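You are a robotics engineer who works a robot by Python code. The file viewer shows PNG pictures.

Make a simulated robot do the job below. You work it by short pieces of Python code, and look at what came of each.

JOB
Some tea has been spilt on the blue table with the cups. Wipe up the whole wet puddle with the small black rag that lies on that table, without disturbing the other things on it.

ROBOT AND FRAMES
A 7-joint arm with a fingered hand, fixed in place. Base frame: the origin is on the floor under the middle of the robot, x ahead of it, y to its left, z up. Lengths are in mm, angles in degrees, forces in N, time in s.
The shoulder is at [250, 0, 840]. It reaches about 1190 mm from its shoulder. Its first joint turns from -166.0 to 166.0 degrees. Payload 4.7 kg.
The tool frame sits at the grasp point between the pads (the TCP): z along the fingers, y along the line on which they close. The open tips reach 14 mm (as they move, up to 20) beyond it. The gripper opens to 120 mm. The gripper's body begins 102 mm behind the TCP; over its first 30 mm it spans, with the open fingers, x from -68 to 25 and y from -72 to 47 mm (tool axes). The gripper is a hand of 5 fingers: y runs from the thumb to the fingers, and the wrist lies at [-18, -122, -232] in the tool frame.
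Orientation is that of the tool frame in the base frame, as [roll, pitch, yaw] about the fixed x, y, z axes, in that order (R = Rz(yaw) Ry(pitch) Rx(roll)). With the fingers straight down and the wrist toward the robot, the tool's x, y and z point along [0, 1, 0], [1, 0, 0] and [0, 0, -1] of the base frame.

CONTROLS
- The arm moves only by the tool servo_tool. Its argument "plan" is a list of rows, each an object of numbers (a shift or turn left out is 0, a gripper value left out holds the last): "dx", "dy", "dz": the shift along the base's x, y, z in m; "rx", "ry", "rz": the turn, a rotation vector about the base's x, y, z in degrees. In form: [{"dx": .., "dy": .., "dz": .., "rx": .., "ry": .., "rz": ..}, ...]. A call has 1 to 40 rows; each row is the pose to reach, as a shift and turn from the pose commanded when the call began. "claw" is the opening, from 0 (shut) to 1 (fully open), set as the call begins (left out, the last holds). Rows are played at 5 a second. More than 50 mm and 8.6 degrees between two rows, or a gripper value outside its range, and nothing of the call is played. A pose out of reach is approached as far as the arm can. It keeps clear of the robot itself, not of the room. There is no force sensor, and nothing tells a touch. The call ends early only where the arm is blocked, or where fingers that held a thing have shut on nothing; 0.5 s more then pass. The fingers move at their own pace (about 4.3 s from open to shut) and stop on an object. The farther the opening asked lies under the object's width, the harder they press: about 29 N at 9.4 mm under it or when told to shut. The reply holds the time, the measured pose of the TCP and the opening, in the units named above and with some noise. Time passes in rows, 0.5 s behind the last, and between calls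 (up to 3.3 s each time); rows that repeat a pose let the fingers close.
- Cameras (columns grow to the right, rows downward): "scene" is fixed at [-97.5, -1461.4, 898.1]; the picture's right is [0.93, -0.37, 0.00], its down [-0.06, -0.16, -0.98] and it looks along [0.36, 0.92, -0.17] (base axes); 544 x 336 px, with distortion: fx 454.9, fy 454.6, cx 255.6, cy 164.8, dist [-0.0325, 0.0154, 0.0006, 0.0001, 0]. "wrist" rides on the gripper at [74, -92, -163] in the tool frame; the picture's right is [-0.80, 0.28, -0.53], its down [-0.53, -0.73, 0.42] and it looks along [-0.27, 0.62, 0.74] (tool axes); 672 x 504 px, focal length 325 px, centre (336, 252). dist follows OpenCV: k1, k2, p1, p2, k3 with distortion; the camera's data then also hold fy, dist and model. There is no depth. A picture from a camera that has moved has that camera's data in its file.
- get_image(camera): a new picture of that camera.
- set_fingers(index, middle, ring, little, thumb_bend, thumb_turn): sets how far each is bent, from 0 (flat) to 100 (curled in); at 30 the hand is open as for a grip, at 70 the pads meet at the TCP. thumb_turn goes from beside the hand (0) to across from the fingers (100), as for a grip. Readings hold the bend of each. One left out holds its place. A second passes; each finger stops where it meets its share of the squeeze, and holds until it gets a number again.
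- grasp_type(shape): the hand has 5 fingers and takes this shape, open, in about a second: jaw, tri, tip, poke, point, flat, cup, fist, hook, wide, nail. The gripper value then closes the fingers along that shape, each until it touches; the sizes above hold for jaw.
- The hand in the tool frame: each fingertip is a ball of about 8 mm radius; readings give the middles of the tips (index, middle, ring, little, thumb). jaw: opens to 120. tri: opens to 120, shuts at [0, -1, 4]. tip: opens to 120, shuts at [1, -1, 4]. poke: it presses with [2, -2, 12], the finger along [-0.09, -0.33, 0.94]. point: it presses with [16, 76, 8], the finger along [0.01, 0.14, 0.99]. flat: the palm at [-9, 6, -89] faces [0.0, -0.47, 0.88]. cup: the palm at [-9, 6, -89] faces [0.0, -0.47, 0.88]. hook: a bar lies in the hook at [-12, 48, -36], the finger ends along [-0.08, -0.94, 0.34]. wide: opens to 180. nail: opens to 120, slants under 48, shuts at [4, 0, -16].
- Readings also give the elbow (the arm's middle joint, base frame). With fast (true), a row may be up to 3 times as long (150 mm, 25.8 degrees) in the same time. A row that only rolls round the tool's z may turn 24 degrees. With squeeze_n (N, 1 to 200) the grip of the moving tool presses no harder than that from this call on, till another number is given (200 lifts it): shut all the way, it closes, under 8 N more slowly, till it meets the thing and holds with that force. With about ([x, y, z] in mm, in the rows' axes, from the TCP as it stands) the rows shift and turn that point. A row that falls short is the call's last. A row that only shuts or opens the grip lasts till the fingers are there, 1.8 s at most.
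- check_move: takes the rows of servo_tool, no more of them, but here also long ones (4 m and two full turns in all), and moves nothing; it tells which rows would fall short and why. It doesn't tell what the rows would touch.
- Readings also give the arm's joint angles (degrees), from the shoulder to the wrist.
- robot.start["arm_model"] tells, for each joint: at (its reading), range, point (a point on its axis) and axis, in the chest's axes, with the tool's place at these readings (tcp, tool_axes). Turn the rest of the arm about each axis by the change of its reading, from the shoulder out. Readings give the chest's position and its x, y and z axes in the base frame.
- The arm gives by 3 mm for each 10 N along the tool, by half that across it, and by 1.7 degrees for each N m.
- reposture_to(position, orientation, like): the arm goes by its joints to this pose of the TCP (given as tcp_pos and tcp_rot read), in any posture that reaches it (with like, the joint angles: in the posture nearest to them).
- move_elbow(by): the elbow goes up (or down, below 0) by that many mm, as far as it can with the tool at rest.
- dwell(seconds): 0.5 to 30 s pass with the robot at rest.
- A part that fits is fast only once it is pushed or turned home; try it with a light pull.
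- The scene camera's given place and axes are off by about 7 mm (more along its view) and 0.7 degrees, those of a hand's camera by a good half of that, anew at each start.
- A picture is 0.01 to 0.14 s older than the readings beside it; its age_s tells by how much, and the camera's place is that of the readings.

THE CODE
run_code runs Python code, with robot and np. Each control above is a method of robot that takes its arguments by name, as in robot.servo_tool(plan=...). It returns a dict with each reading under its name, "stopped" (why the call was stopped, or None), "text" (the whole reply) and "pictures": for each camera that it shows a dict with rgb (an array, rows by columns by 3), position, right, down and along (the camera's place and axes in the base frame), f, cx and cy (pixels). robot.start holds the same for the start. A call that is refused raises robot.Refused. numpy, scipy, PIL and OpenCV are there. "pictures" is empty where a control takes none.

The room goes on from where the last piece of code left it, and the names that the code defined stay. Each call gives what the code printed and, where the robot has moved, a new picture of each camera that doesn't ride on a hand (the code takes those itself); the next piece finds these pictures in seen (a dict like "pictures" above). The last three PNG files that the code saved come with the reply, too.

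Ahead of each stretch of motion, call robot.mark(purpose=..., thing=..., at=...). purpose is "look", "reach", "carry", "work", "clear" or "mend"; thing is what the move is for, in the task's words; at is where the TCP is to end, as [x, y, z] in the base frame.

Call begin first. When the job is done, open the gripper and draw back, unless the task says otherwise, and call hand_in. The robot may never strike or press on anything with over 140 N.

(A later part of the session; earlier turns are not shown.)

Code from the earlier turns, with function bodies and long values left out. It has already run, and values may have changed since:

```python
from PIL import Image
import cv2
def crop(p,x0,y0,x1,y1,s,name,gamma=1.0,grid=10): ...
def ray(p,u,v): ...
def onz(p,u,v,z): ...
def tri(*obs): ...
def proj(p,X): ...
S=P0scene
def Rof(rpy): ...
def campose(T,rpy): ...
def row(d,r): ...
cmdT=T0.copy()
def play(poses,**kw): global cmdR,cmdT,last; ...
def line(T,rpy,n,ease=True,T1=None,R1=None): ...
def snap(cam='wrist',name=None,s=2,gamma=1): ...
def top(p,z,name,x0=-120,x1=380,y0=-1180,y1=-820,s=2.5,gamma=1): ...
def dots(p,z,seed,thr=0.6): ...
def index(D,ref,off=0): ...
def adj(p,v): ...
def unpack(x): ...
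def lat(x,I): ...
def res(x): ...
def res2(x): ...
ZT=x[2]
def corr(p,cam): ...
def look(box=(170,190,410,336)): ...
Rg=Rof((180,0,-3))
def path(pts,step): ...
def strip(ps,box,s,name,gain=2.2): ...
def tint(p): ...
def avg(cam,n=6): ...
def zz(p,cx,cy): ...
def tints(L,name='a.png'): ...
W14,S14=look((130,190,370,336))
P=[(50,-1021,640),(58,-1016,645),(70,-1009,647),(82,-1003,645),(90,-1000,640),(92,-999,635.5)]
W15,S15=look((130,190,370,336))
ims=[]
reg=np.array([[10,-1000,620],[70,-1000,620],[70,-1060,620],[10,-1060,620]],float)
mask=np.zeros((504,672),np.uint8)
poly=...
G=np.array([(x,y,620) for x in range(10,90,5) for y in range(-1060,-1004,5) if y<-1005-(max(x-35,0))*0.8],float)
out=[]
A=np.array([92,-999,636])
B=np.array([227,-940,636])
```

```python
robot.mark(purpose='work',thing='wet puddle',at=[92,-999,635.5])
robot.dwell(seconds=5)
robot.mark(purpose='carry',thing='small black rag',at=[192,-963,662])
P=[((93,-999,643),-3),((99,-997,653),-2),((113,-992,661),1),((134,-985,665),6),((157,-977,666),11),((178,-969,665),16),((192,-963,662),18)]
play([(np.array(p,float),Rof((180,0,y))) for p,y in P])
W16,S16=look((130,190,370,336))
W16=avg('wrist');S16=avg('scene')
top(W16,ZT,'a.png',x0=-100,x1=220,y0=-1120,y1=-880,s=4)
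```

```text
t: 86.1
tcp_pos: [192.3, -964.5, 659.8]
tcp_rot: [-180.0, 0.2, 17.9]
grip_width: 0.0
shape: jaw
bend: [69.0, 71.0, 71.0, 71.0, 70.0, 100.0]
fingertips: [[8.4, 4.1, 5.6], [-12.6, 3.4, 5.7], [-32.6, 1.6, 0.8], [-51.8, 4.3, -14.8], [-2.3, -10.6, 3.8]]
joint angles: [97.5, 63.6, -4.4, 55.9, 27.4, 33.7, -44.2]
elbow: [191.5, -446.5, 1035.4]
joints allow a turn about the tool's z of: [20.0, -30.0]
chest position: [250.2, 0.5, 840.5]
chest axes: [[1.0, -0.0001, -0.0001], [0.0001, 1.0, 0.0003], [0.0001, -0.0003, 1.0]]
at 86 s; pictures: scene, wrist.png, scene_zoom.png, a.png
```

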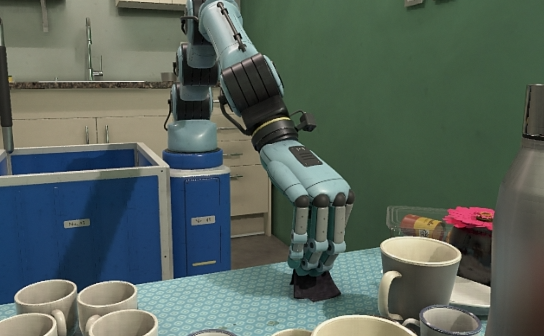

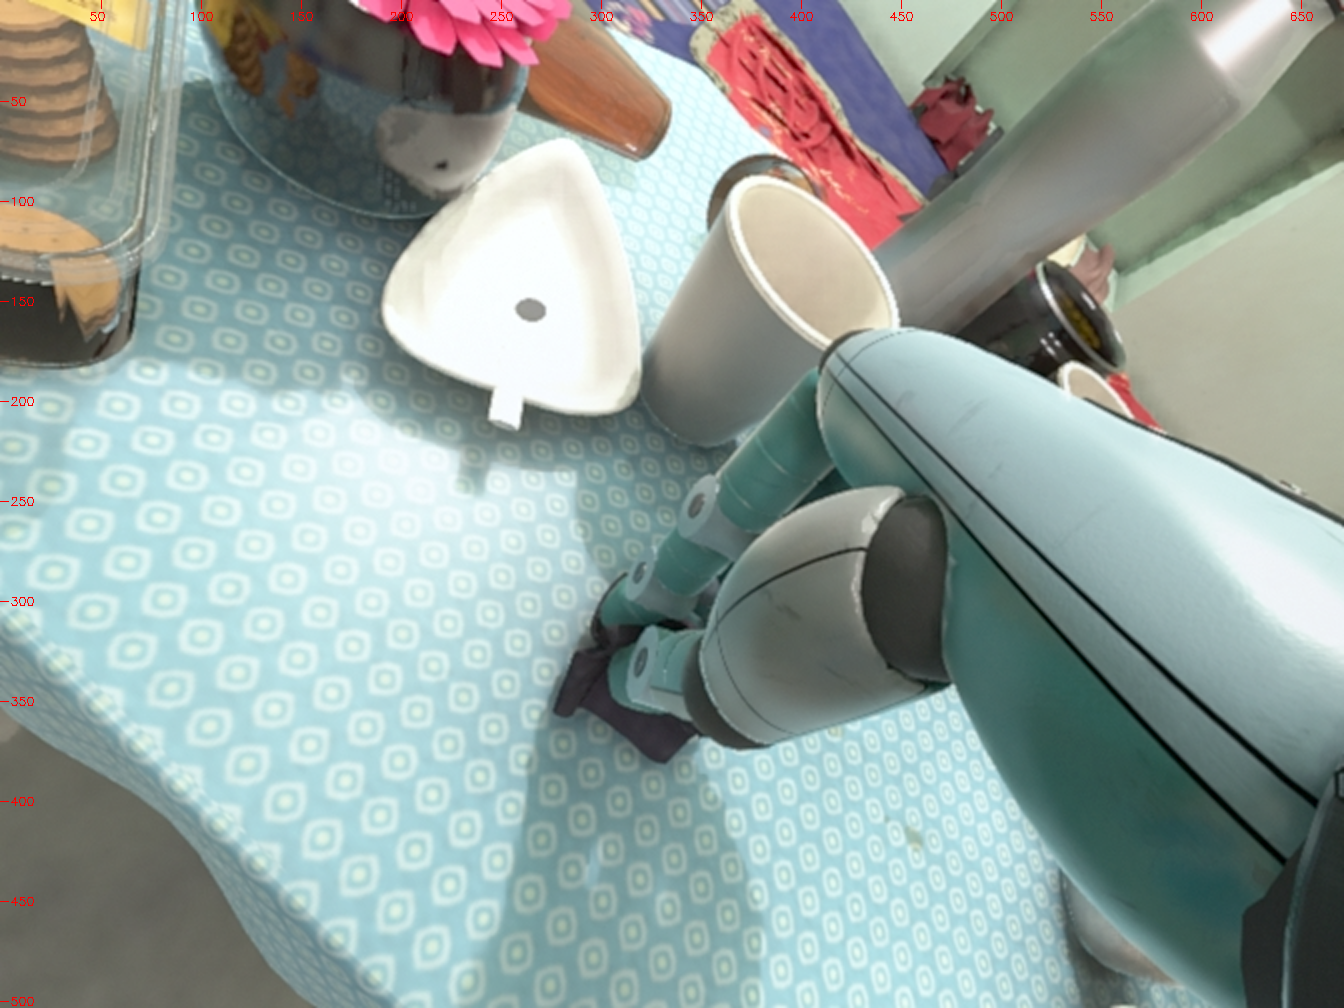

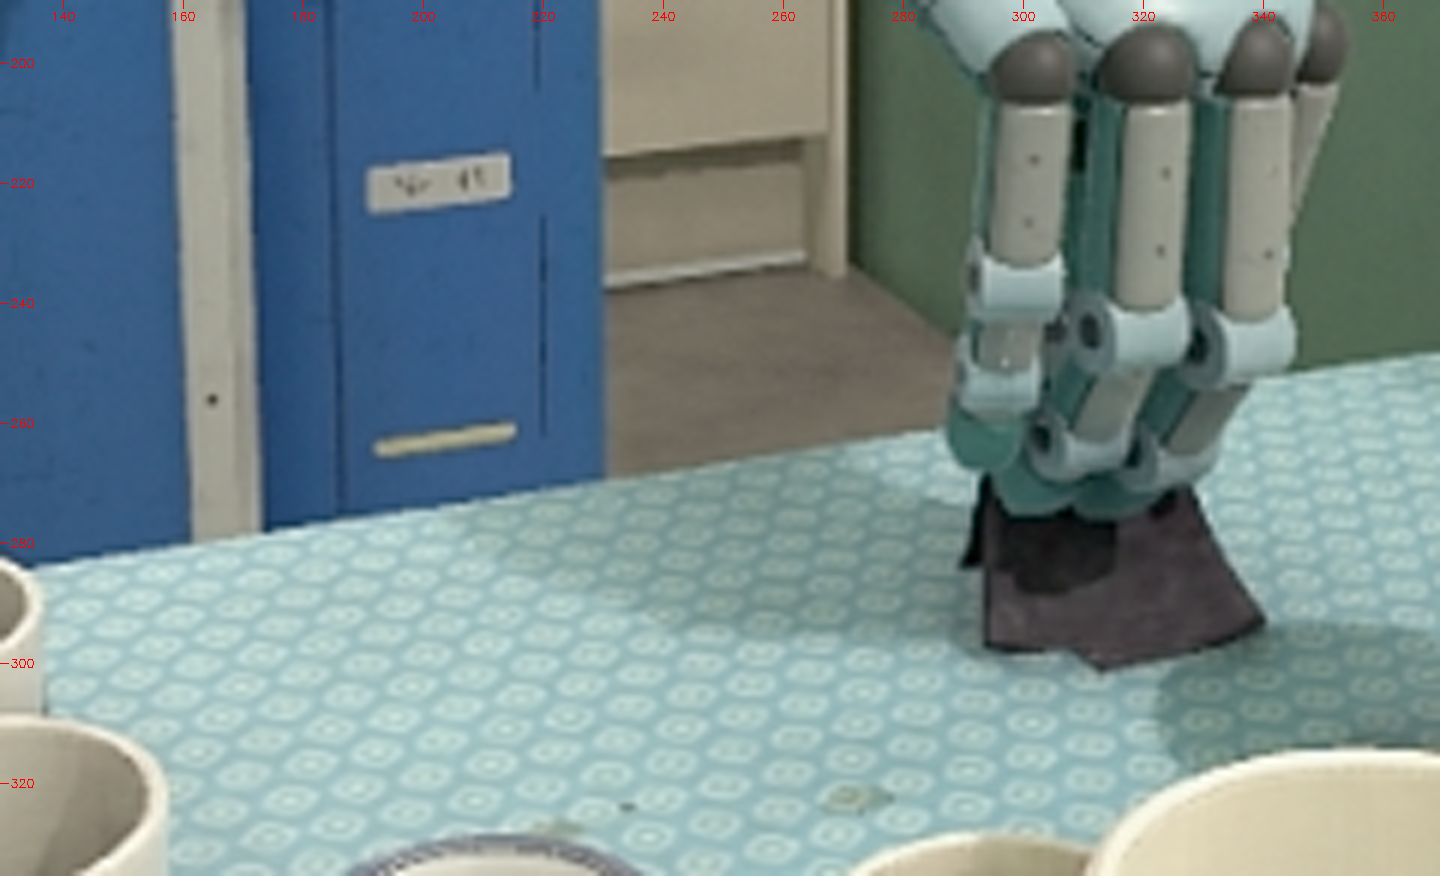

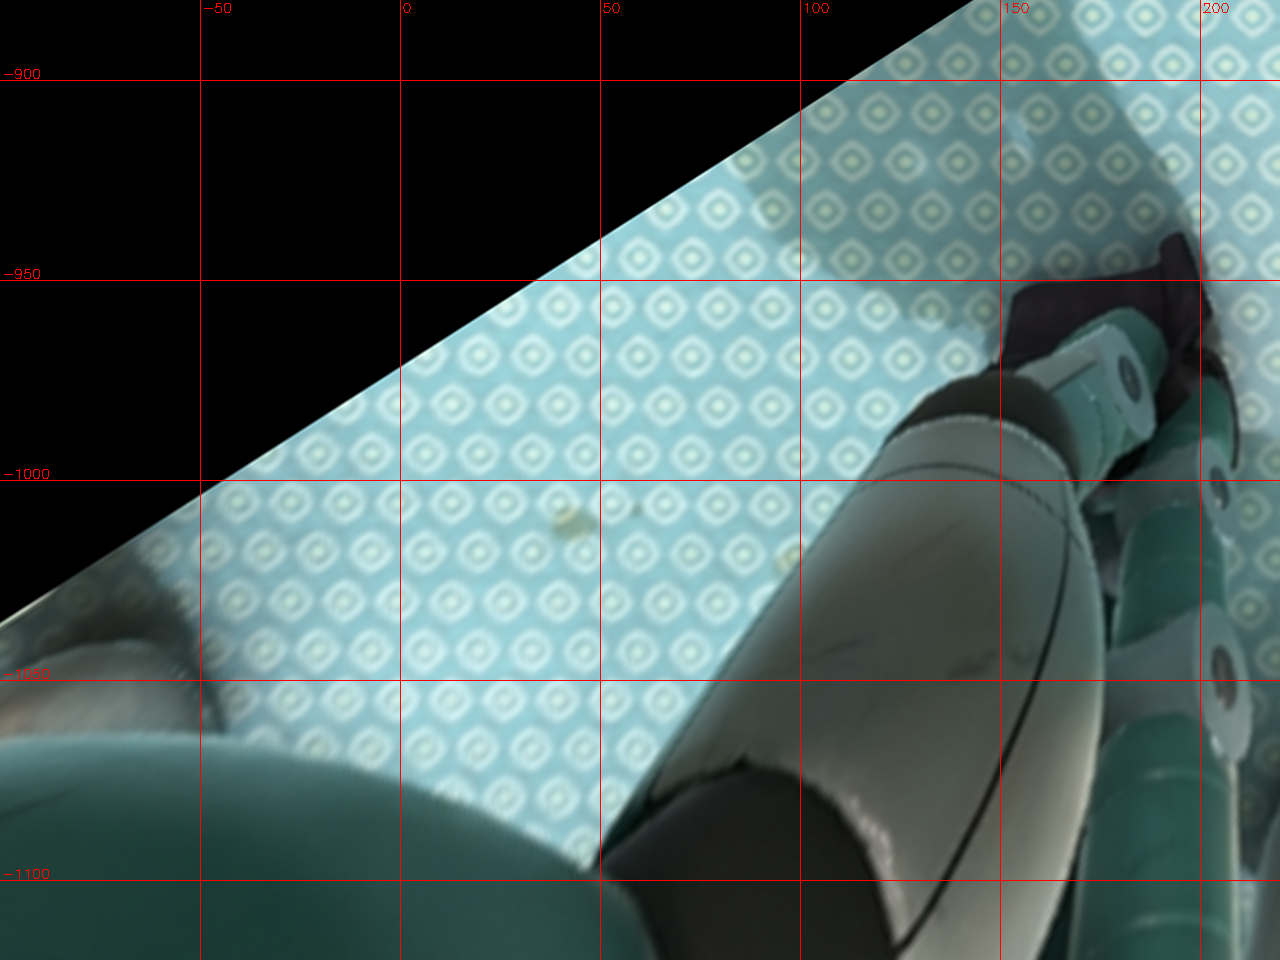

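```python
robot.mark(purpose='work',thing='wet puddle',at=[108,-1029,637.5])
P=[((180,-962,664),15),((158,-962,665),10),((135,-966,664),4),((120,-975,660),-1),((114,-987,655),-3),((112,-999,649),-3),((111,-1010,644),-3),((110,-1019,640),-3),((109,-1025,638),-3),((108,-1029,637.5),-3)]
play([(np.array(p,float),Rof((180,0,y))) for p,y in P])
W17,S17=look((130,190,370,336))
```

```text
t: 88.9
tcp_pos: [108.5, -1029.8, 636.8]
tcp_rot: [180.0, 0.2, -2.9]
grip_width: 0.0
shape: jaw
bend: [69.0, 71.0, 71.0, 71.0, 70.0, 100.0]
fingertips: [[8.4, 4.1, 5.6], [-12.6, 3.4, 5.7], [-32.6, 1.6, 0.8], [-51.8, 4.3, -14.8], [-2.3, -10.6, 3.8]]
joint angles: [99.5, 81.7, -9.9, 29.3, 5.7, 42.2, -9.6]
elbow: [169.6, -478.5, 912.1]
joints allow a turn about the tool's z of: [30.0, -10.0]
chest position: [250.2, 0.6, 840.5]
chest axes: [[1.0, 0.0, -0.0001], [0.0, 1.0, 0.0002], [0.0001, -0.0002, 1.0]]
at 89 s; pictures: scene, wrist.png, scene_zoom.png
```

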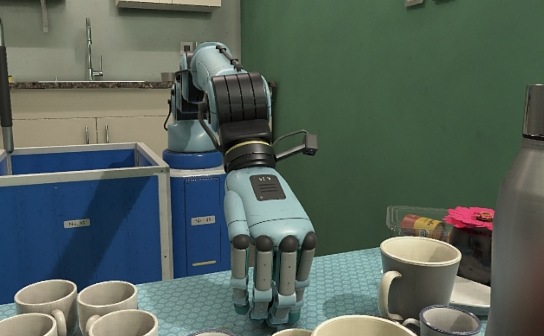

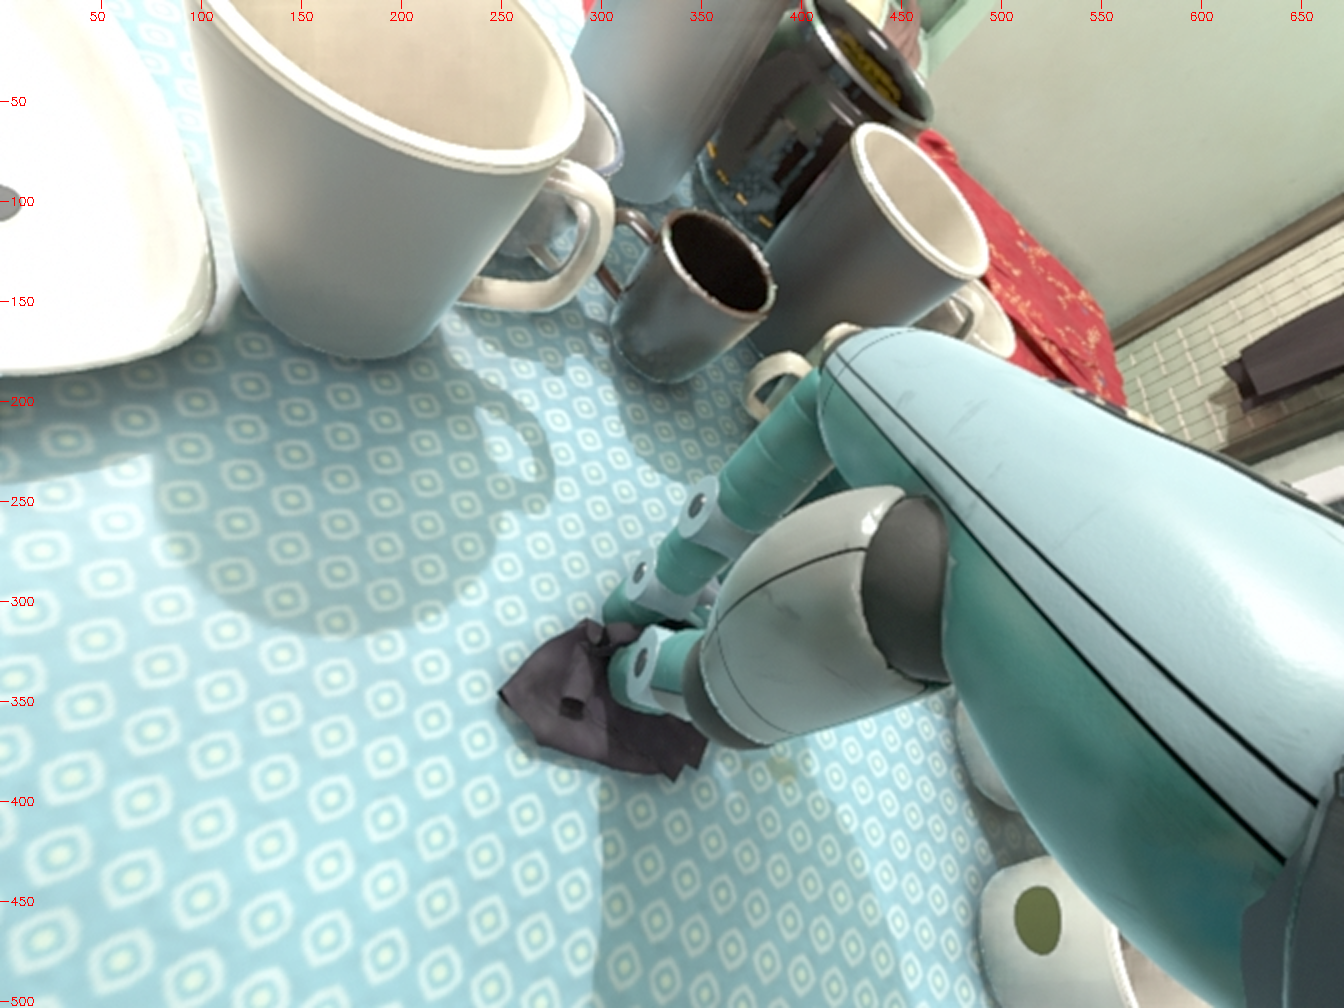

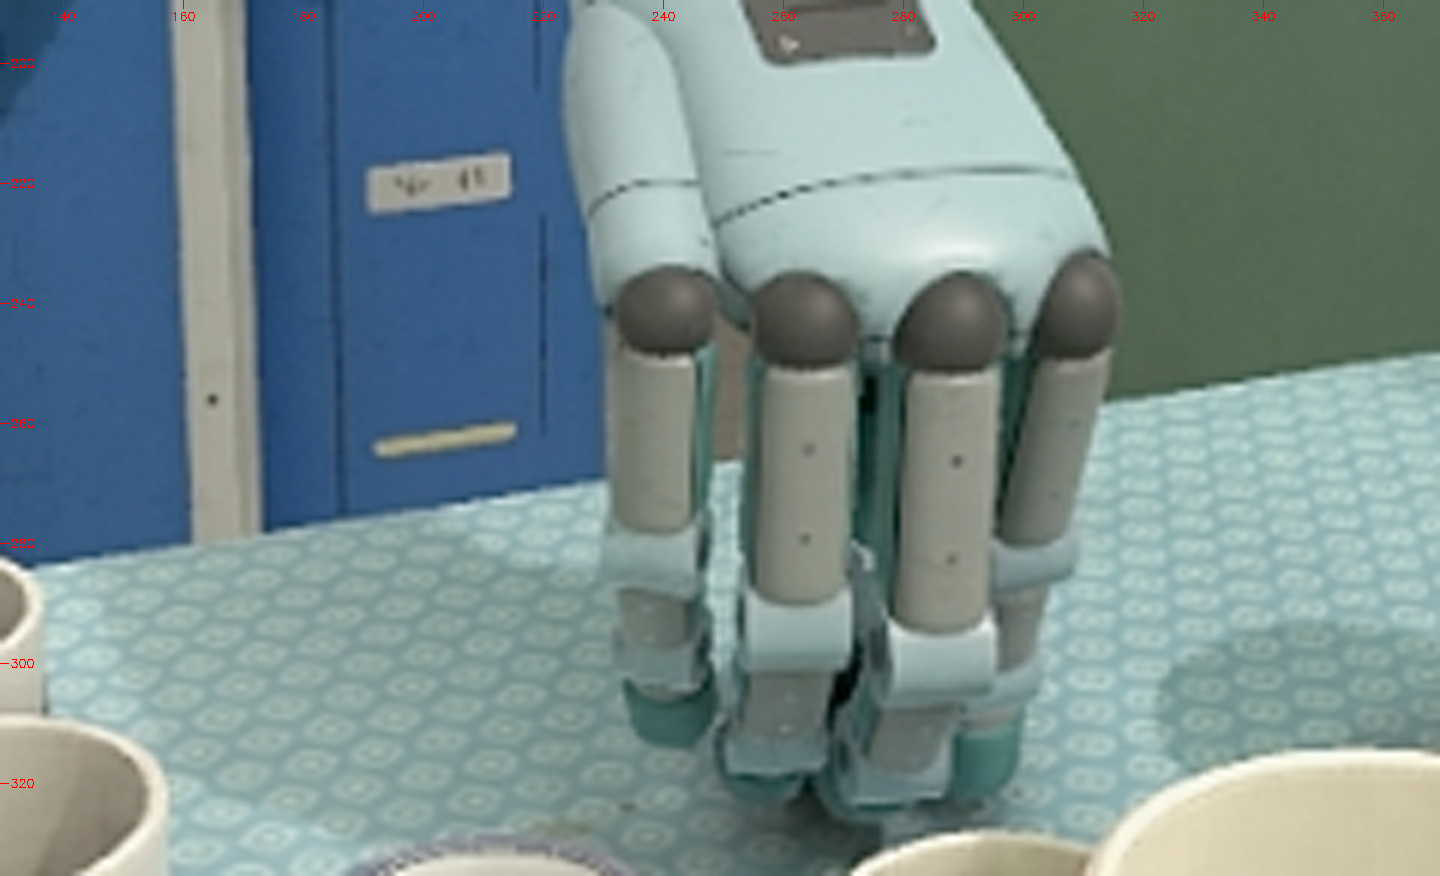

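```python
robot.mark(purpose='work',thing='wet puddle',at=[46,-1021,636.5])
play(path([cmdT,(98,-1032,636.5),(80,-1029,636.5),(62,-1024,636.5),(46,-1021,636.5)],1.7))
W18,S18=look((130,190,370,336))
W18=avg('wrist')
top(W18,ZT,'a.png',x0=-100,x1=220,y0=-1120,y1=-880,s=4)
```

```text
t: 96.7
tcp_pos: [47.5, -1020.4, 636.1]
tcp_rot: [180.0, 0.2, -2.9]
grip_width: 0.0
shape: jaw
bend: [69.0, 71.0, 71.0, 71.0, 70.0, 100.0]
fingertips: [[8.4, 4.1, 5.6], [-12.6, 3.4, 5.7], [-32.6, 1.6, 0.8], [-51.8, 4.3, -14.8], [-2.3, -10.6, 3.8]]
joint angles: [103.4, 84.2, -10.2, 24.6, 8.7, 45.2, -14.6]
elbow: [139.0, -474.7, 890.3]
joints allow a turn about the tool's z of: [30.0, 0.0]
chest position: [250.3, 0.7, 840.5]
chest axes: [[1.0, 0.0001, -0.0001], [-0.0001, 1.0, 0.0001], [0.0001, -0.0001, 1.0]]
at 97 s; pictures: scene, wrist.png, scene_zoom.png, a.png
```

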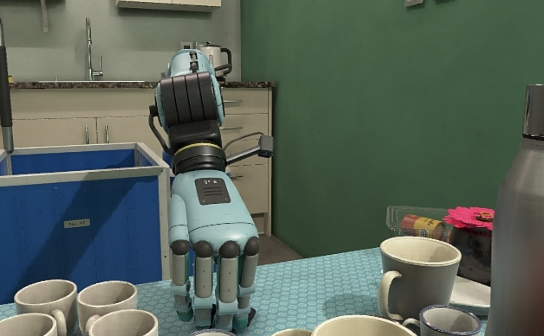

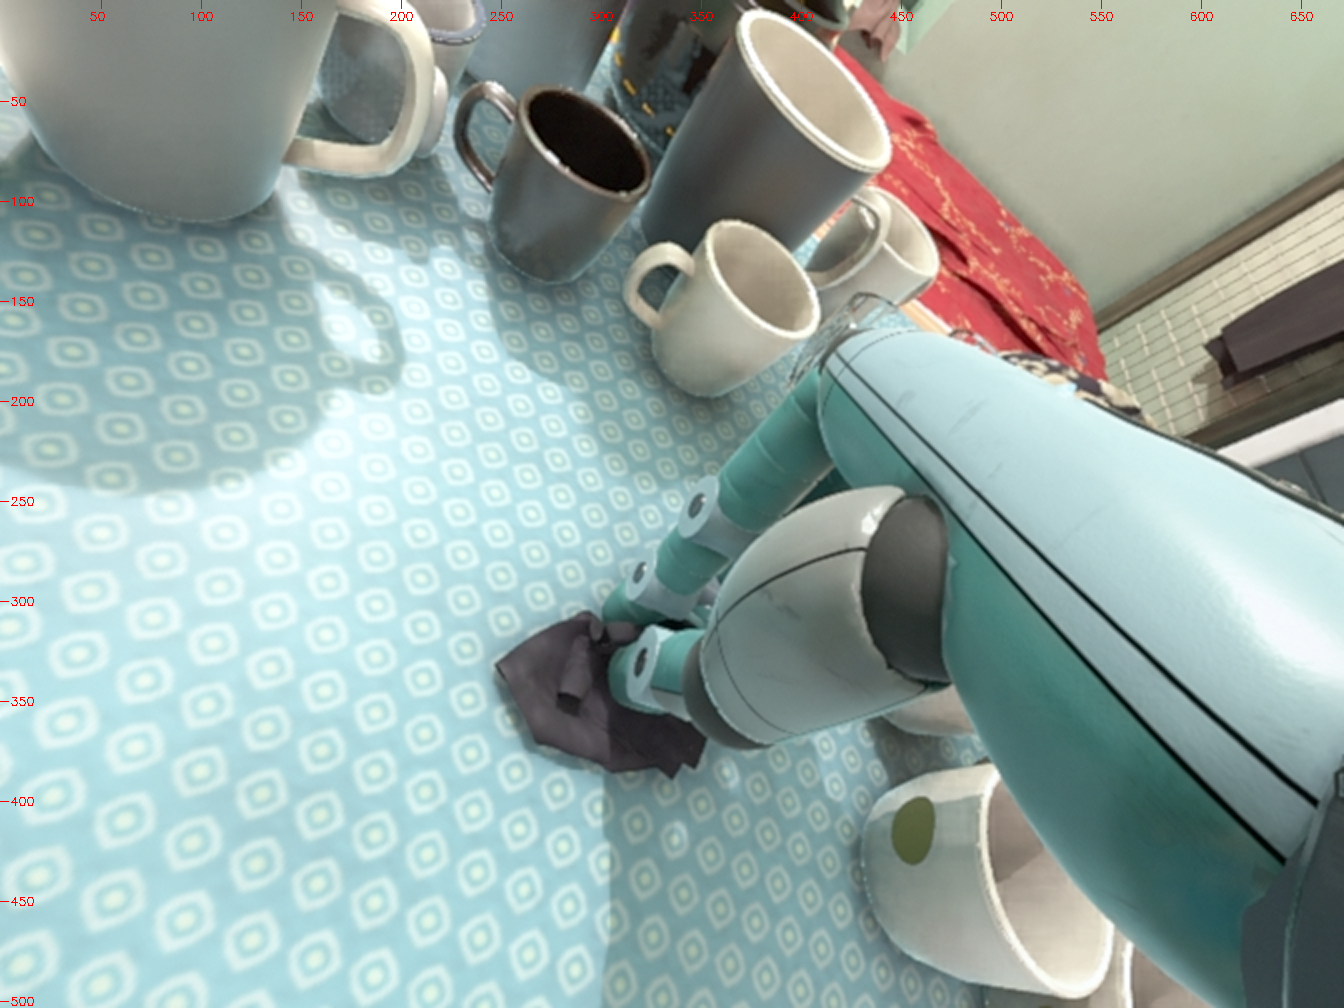

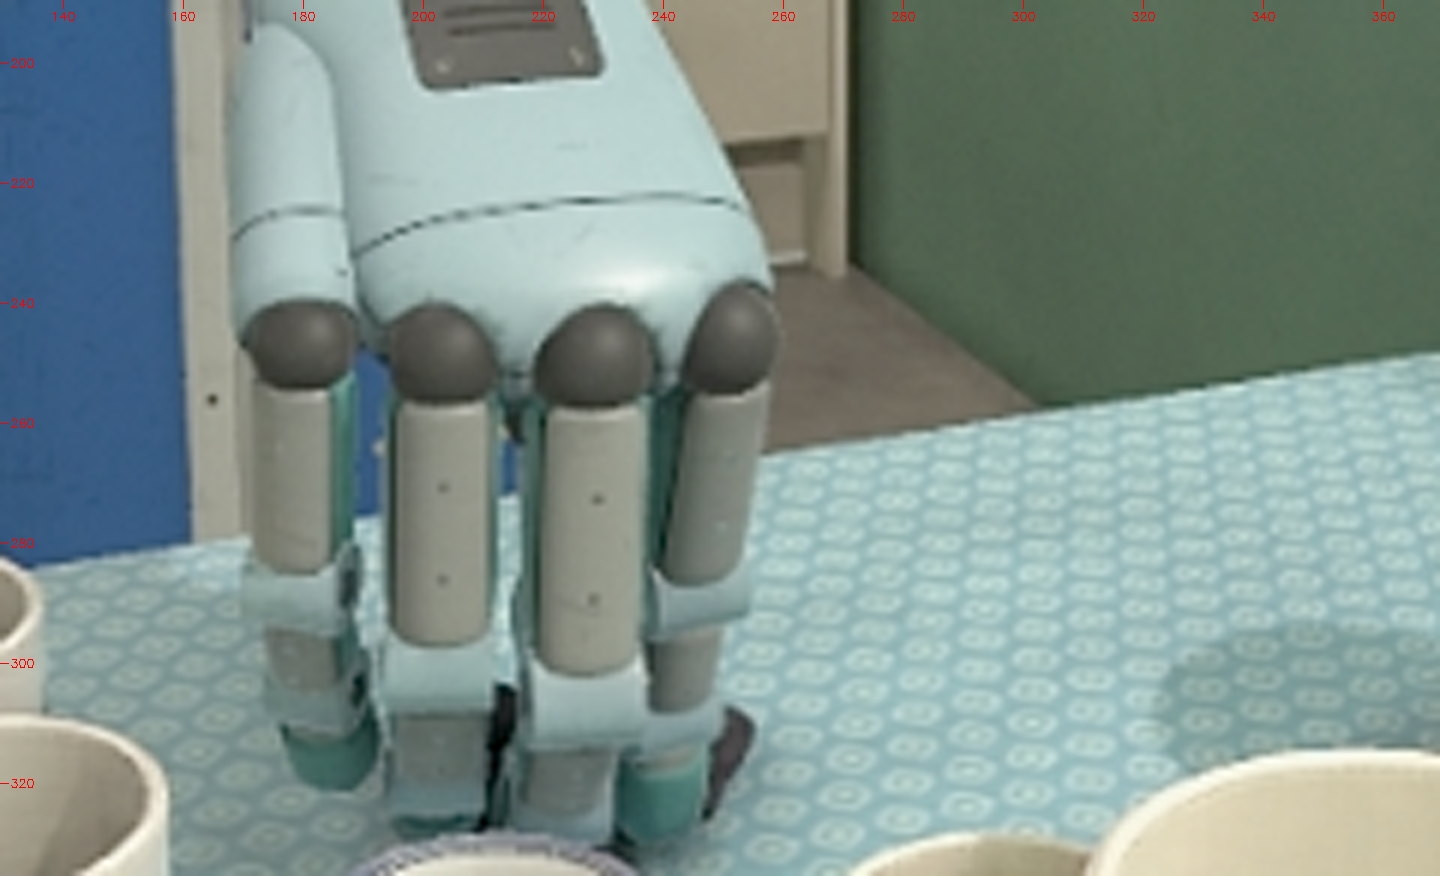

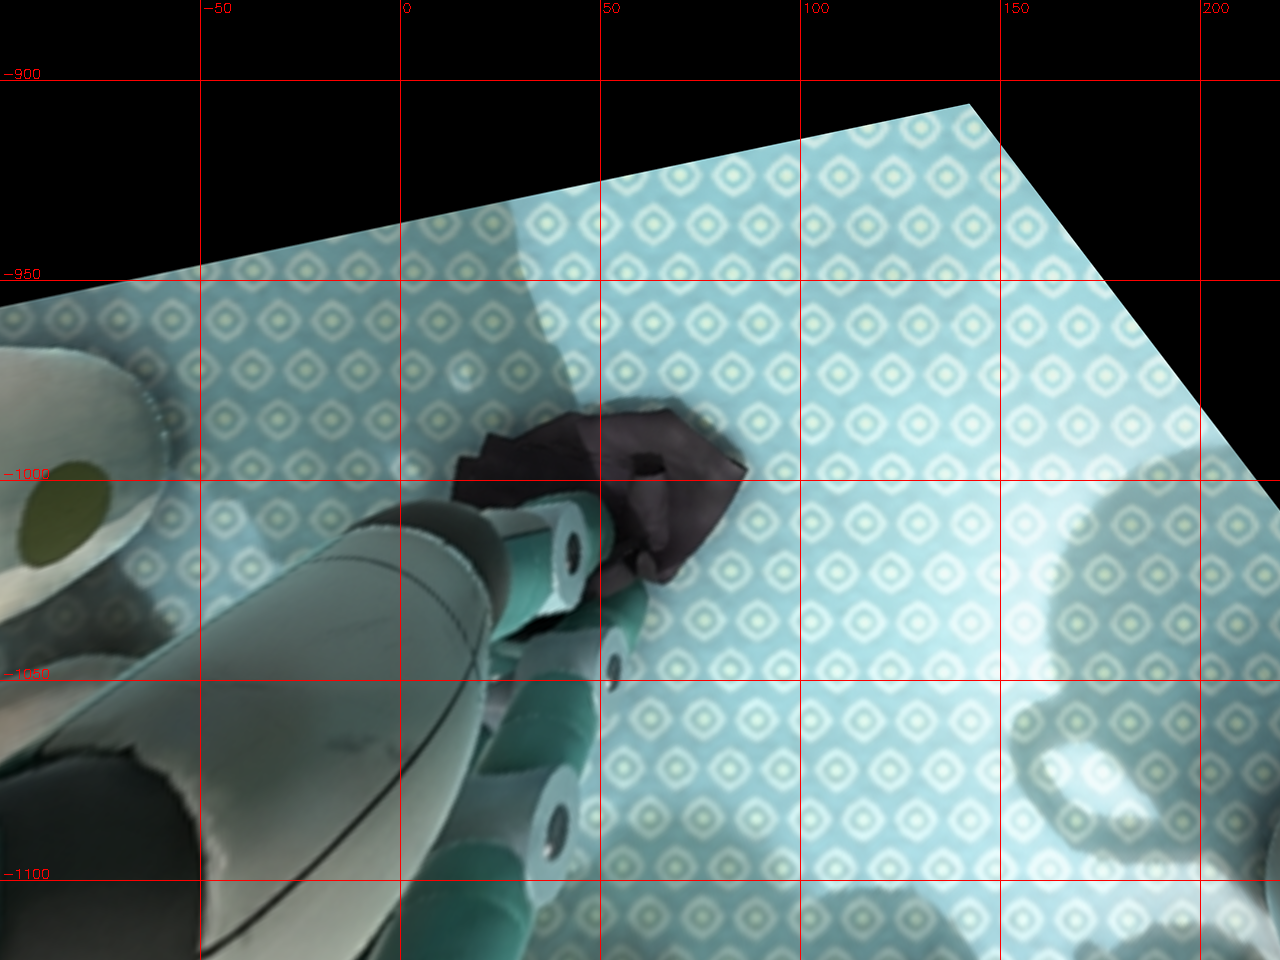

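```python
robot.mark(purpose='work',thing='wet puddle',at=[88,-1025,636.5])
play(path([cmdT,(60,-1024,636.5),(88,-1025,636.5)],1.8))
robot.mark(purpose='carry',thing='small black rag',at=[192,-963,655])
P=[((92,-1023,642),-3),((100,-1018,650),-2),((114,-1008,655),1),((134,-995,658),6),((157,-982,659),11),((178,-970,658),16),((192,-963,655),18)]
play([(np.array(p,float),Rof((180,0,y))) for p,y in P])
W19,S19=look((130,190,370,336))
W19=avg('wrist');S19=avg('scene')
top(W19,ZT,'a.png',x0=-100,x1=220,y0=-1120,y1=-880,s=4)
tints([('S16',S16),('S19',S19),('W19',W19)],'b.png')
```

```text
t: 101.8
tcp_pos: [86.5, -1023.8, 636.6]
tcp_rot: [-179.9, 0.2, -2.9]
grip_width: 0.0
shape: jaw
bend: [69.0, 71.0, 71.0, 71.0, 70.0, 100.0]
fingertips: [[8.4, 4.1, 5.6], [-12.6, 3.4, 5.7], [-32.6, 1.6, 0.8], [-51.8, 4.3, -14.8], [-2.3, -10.6, 3.8]]
joint angles: [100.9, 80.8, -8.8, 29.6, 6.9, 42.0, -11.7]
elbow: [158.4, -476.5, 912.6]
joints allow a turn about the tool's z of: [30.0, -10.0]
chest position: [250.2, 0.7, 840.5]
chest axes: [[1.0, 0.0, 0.0], [0.0, 1.0, 0.0001], [0.0, -0.0001, 1.0]]
t: 103.7
tcp_pos: [191.8, -963.0, 654.6]
tcp_rot: [179.9, -0.1, 17.7]
grip_width: 0.0
shape: jaw
bend: [69.0, 71.0, 71.0, 71.0, 70.0, 100.0]
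fingertips: [[8.4, 4.1, 5.6], [-12.6, 3.4, 5.7], [-32.6, 1.6, 0.8], [-51.8, 4.3, -14.8], [-2.3, -10.6, 3.8]]
joint angles: [97.5, 62.3, -1.0, 53.9, 27.8, 33.6, -44.3]
elbow: [189.8, -445.1, 1030.0]
joints allow a turn about the tool's z of: [20.0, -30.0]
chest position: [250.2, 0.6, 840.5]
chest axes: [[1.0, -0.0001, -0.0001], [0.0001, 1.0, 0.0002], [0.0001, -0.0002, 1.0]]
at 104 s; pictures: scene, scene_zoom.png, a.png, b.png
```

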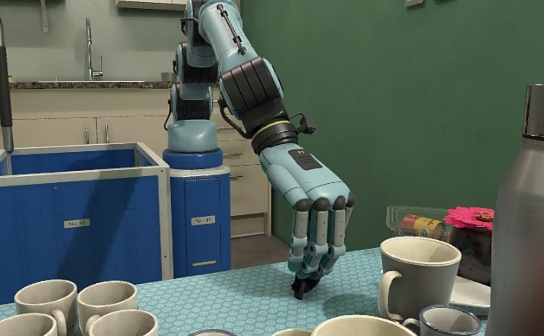

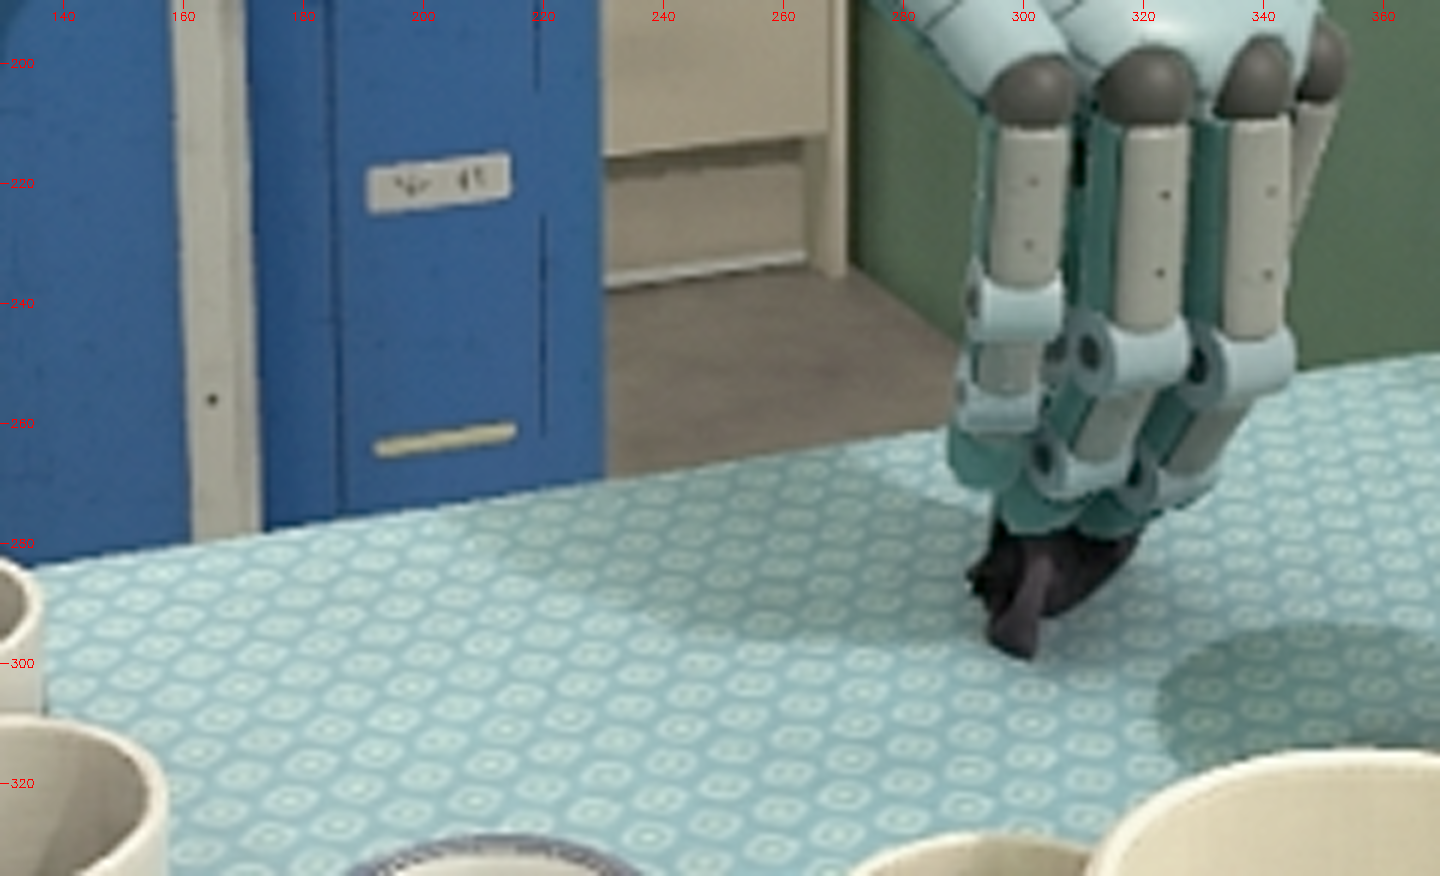

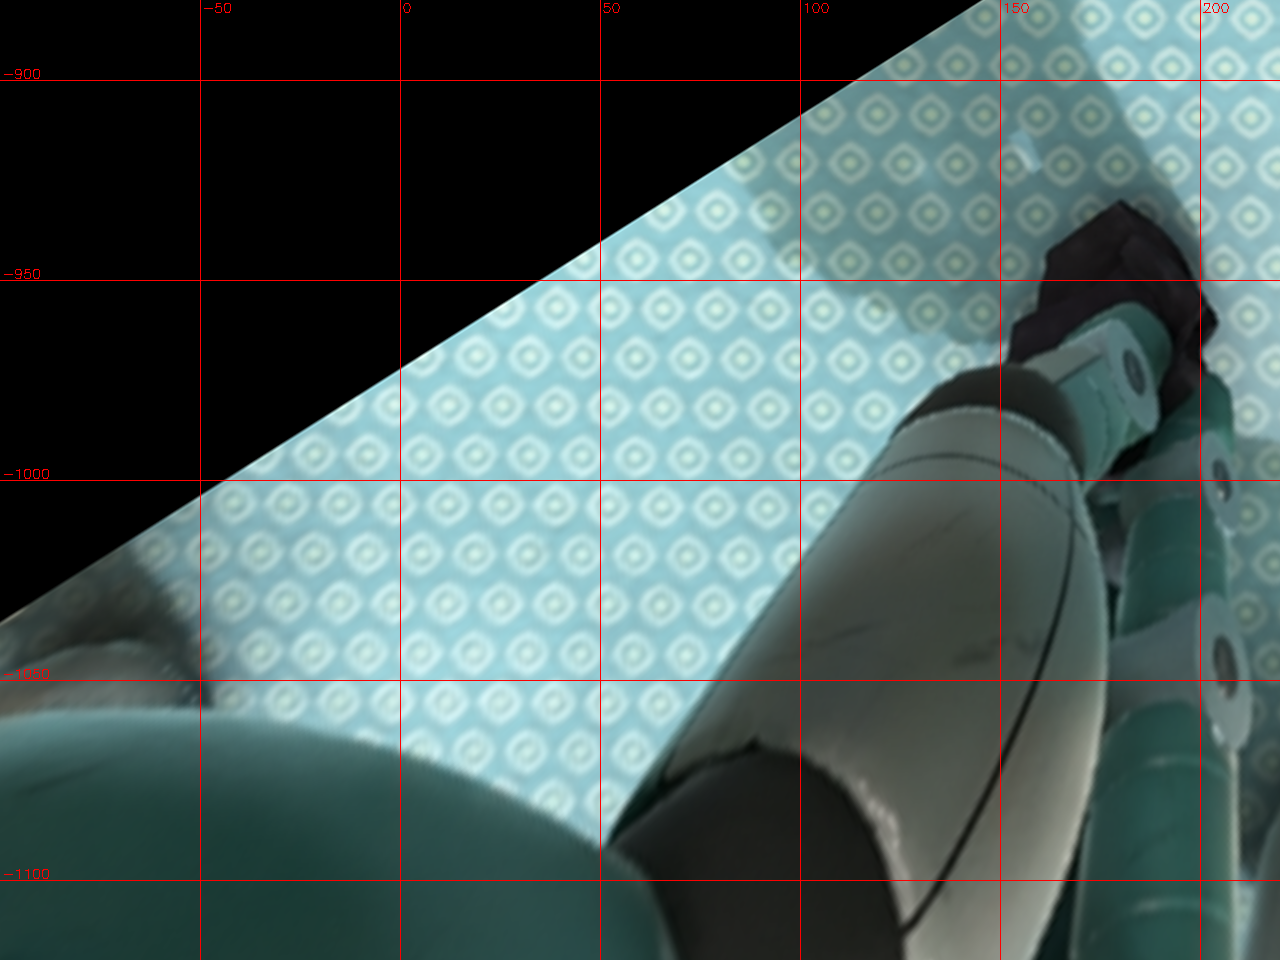

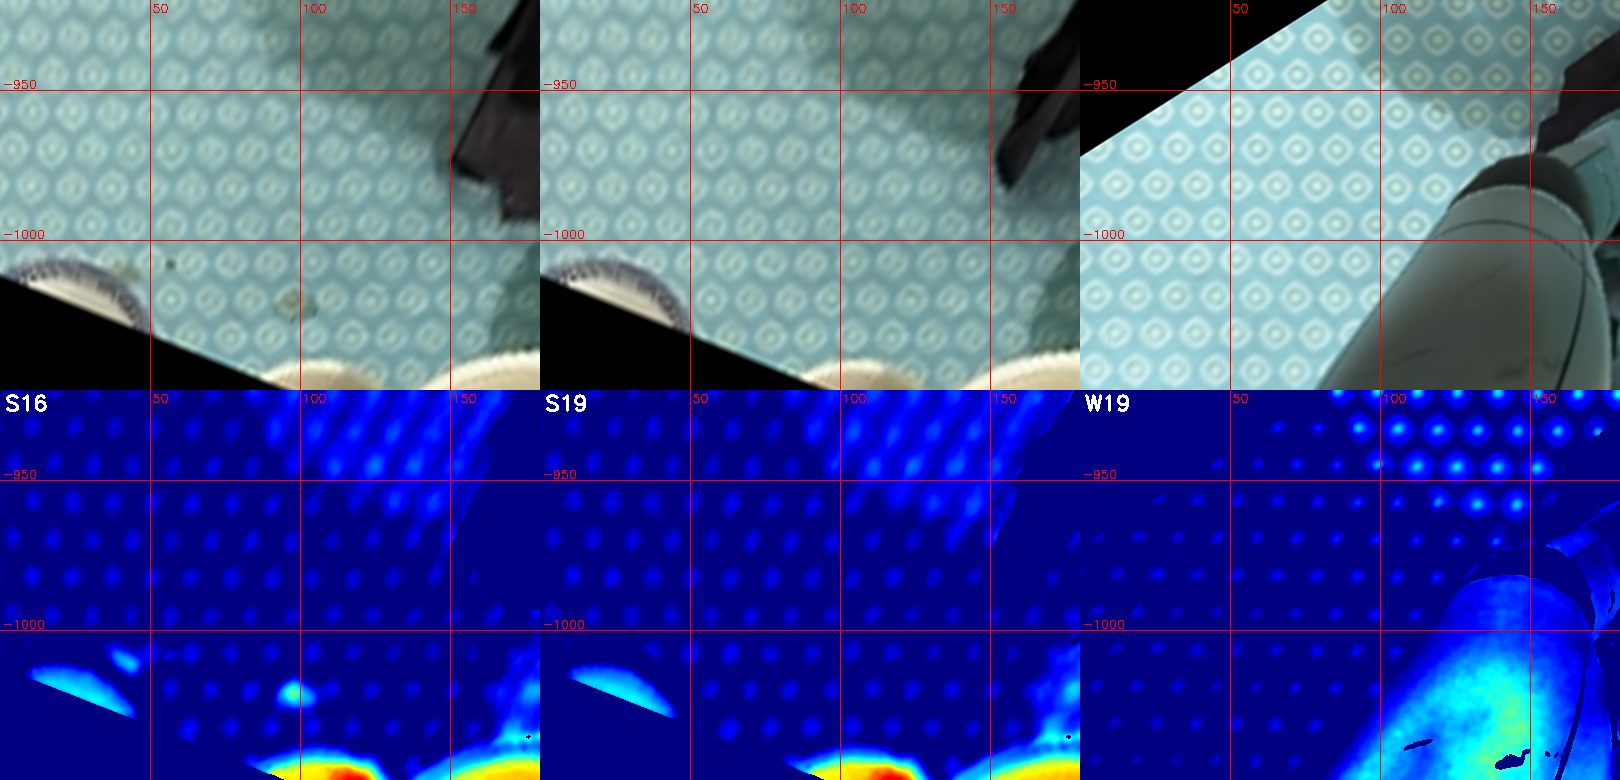

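```python
robot.mark(purpose='carry',thing='small black rag',at=[232,-942,639])
P=[((199,-959,655),15),((211,-953,653),10),((222,-947,649),5),((229,-943,644),1),((232,-942,639),0)]
play([(np.array(p,float),Rof((180,0,y))) for p,y in P])
robot.mark(purpose='clear',thing='small black rag',at=[232,-940,675])
R0g=Rof((180,0,0))
play([(np.array([232,-942,z],float),R0g) for z in (639,639,639,639,640,641,644,649)]+[(np.array([232,-941,660.]),R0g),(np.array([232,-940,675.]),R0g)],claw=0.6,squeeze_n=200)
W20,S20=look()
```

```text
t: 105.2
tcp_pos: [233.0, -942.3, 638.7]
tcp_rot: [179.7, -0.1, 0.1]
grip_width: 0.0
shape: jaw
bend: [69.0, 71.0, 71.0, 71.0, 70.0, 100.0]
fingertips: [[8.4, 4.1, 5.6], [-12.6, 3.4, 5.7], [-32.6, 1.6, 0.8], [-51.8, 4.3, -14.8], [-2.3, -10.6, 3.8]]
joint angles: [92.5, 56.5, 1.5, 64.6, 5.0, 20.2, -6.7]
elbow: [231.7, -432.5, 1064.7]
joints allow a turn about the tool's z of: [0.0, 0.0]
chest position: [250.2, 0.6, 840.5]
chest axes: [[1.0, -0.0001, 0.0], [0.0001, 1.0, 0.0002], [0.0, -0.0002, 1.0]]
t: 108.7
tcp_pos: [232.8, -940.1, 673.4]
tcp_rot: [179.7, 0.0, 0.2]
grip_width: 73.1
shape: jaw
bend: [46.0, 46.0, 46.0, 46.0, 46.0, 100.0]
fingertips: [[7.3, 45.3, 4.7], [-13.1, 43.9, 4.6], [-32.5, 44.9, 0.1], [-50.8, 47.4, -15.0], [0.1, -45.7, 4.1]]
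joint angles: [92.6, 54.3, 1.0, 65.0, 4.5, 22.6, -6.3]
elbow: [229.3, -422.2, 1084.2]
joints allow a turn about the tool's z of: [0.0, 0.0]
chest position: [250.3, 0.6, 840.5]
chest axes: [[1.0, 0.0, -0.0001], [0.0, 1.0, 0.0002], [0.0001, -0.0002, 1.0]]
at 109 s; pictures: scene, wrist.png, scene_zoom.png
```

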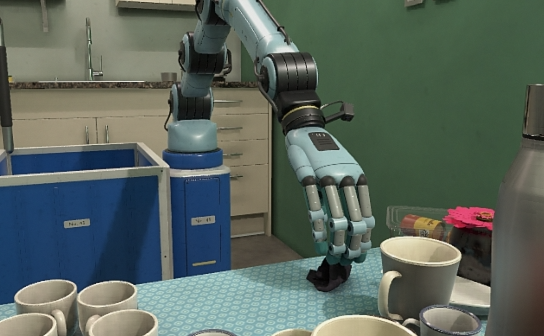

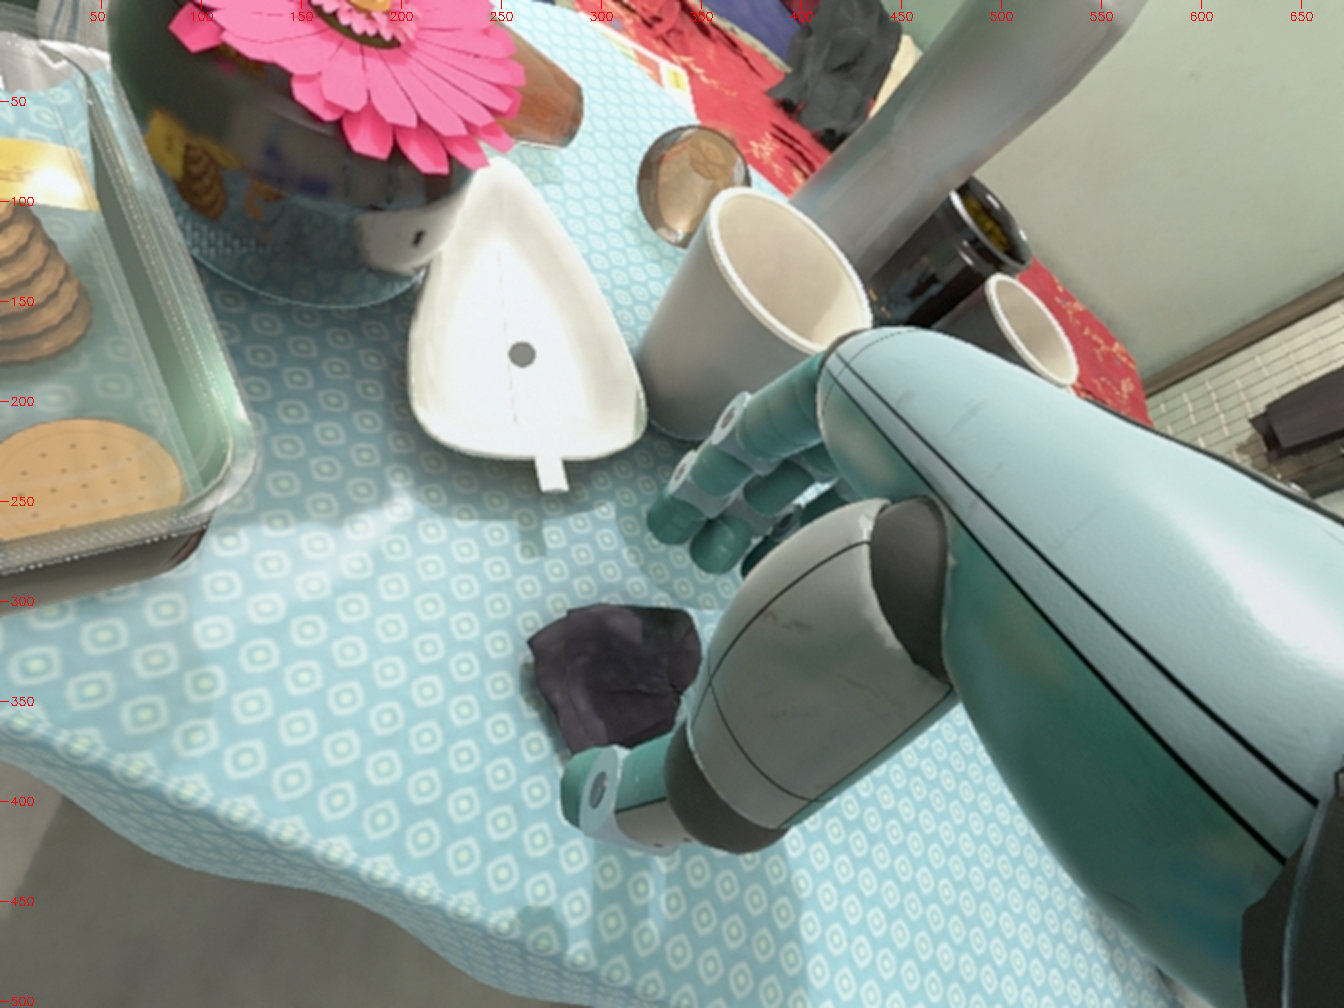

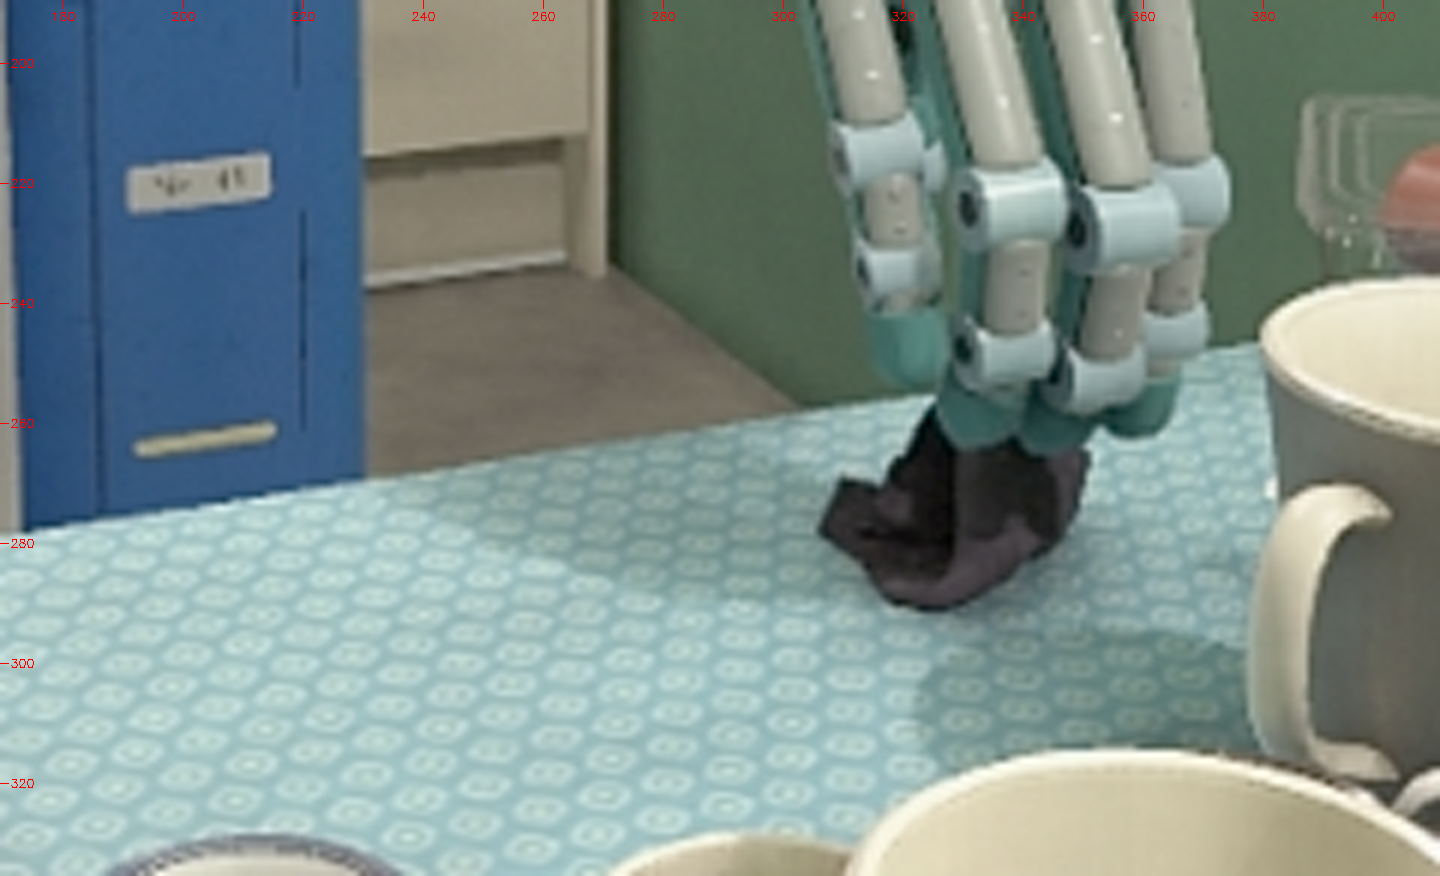

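```python
robot.mark(purpose='clear',thing='small black rag',at=[135,-770,780])
P=[(231,-936,692),(226,-925,716),(215,-905,739),(198,-877,757),(178,-844,769),(159,-811,776),(144,-785,779),(135,-770,780)]
play([(np.array(p,float),R0g) for p in P],claw=1.0)
W21=avg('wrist');S21=avg('scene')
crop(W21,0,0,672,504,2,'a.png',1,0)
crop(S21,130,230,410,336,5,'b.png',0.8,20)
d=np.abs(S21['rgb'].astype(int)-S['rgb'].astype(int)).max(2)
Image.fromarray(np.clip(d*4,0,255).astype(np.uint8)).resize((1088,672)).save('c.png')
```

```text
t: 110.9
tcp_pos: [135.7, -768.3, 779.8]
tcp_rot: [179.9, 0.1, 0.1]
grip_width: 114.4
shape: jaw
bend: [31.0, 30.0, 30.0, 30.0, 33.0, 97.0]
fingertips: [[7.5, 64.6, 5.4], [-13.1, 67.9, 5.3], [-32.8, 68.6, 0.5], [-50.9, 66.8, -22.3], [-0.3, -68.5, 2.1]]
joint angles: [101.5, 27.1, 7.8, 91.3, 22.2, 18.5, -30.5]
elbow: [193.3, -278.8, 1235.3]
joints allow a turn about the tool's z of: [0.0, -130.0]
chest position: [250.3, 0.7, 840.5]
chest axes: [[1.0, 0.0001, -0.0001], [-0.0001, 1.0, 0.0002], [0.0001, -0.0002, 1.0]]
at 111 s; pictures: scene, a.png, b.png, c.png
```

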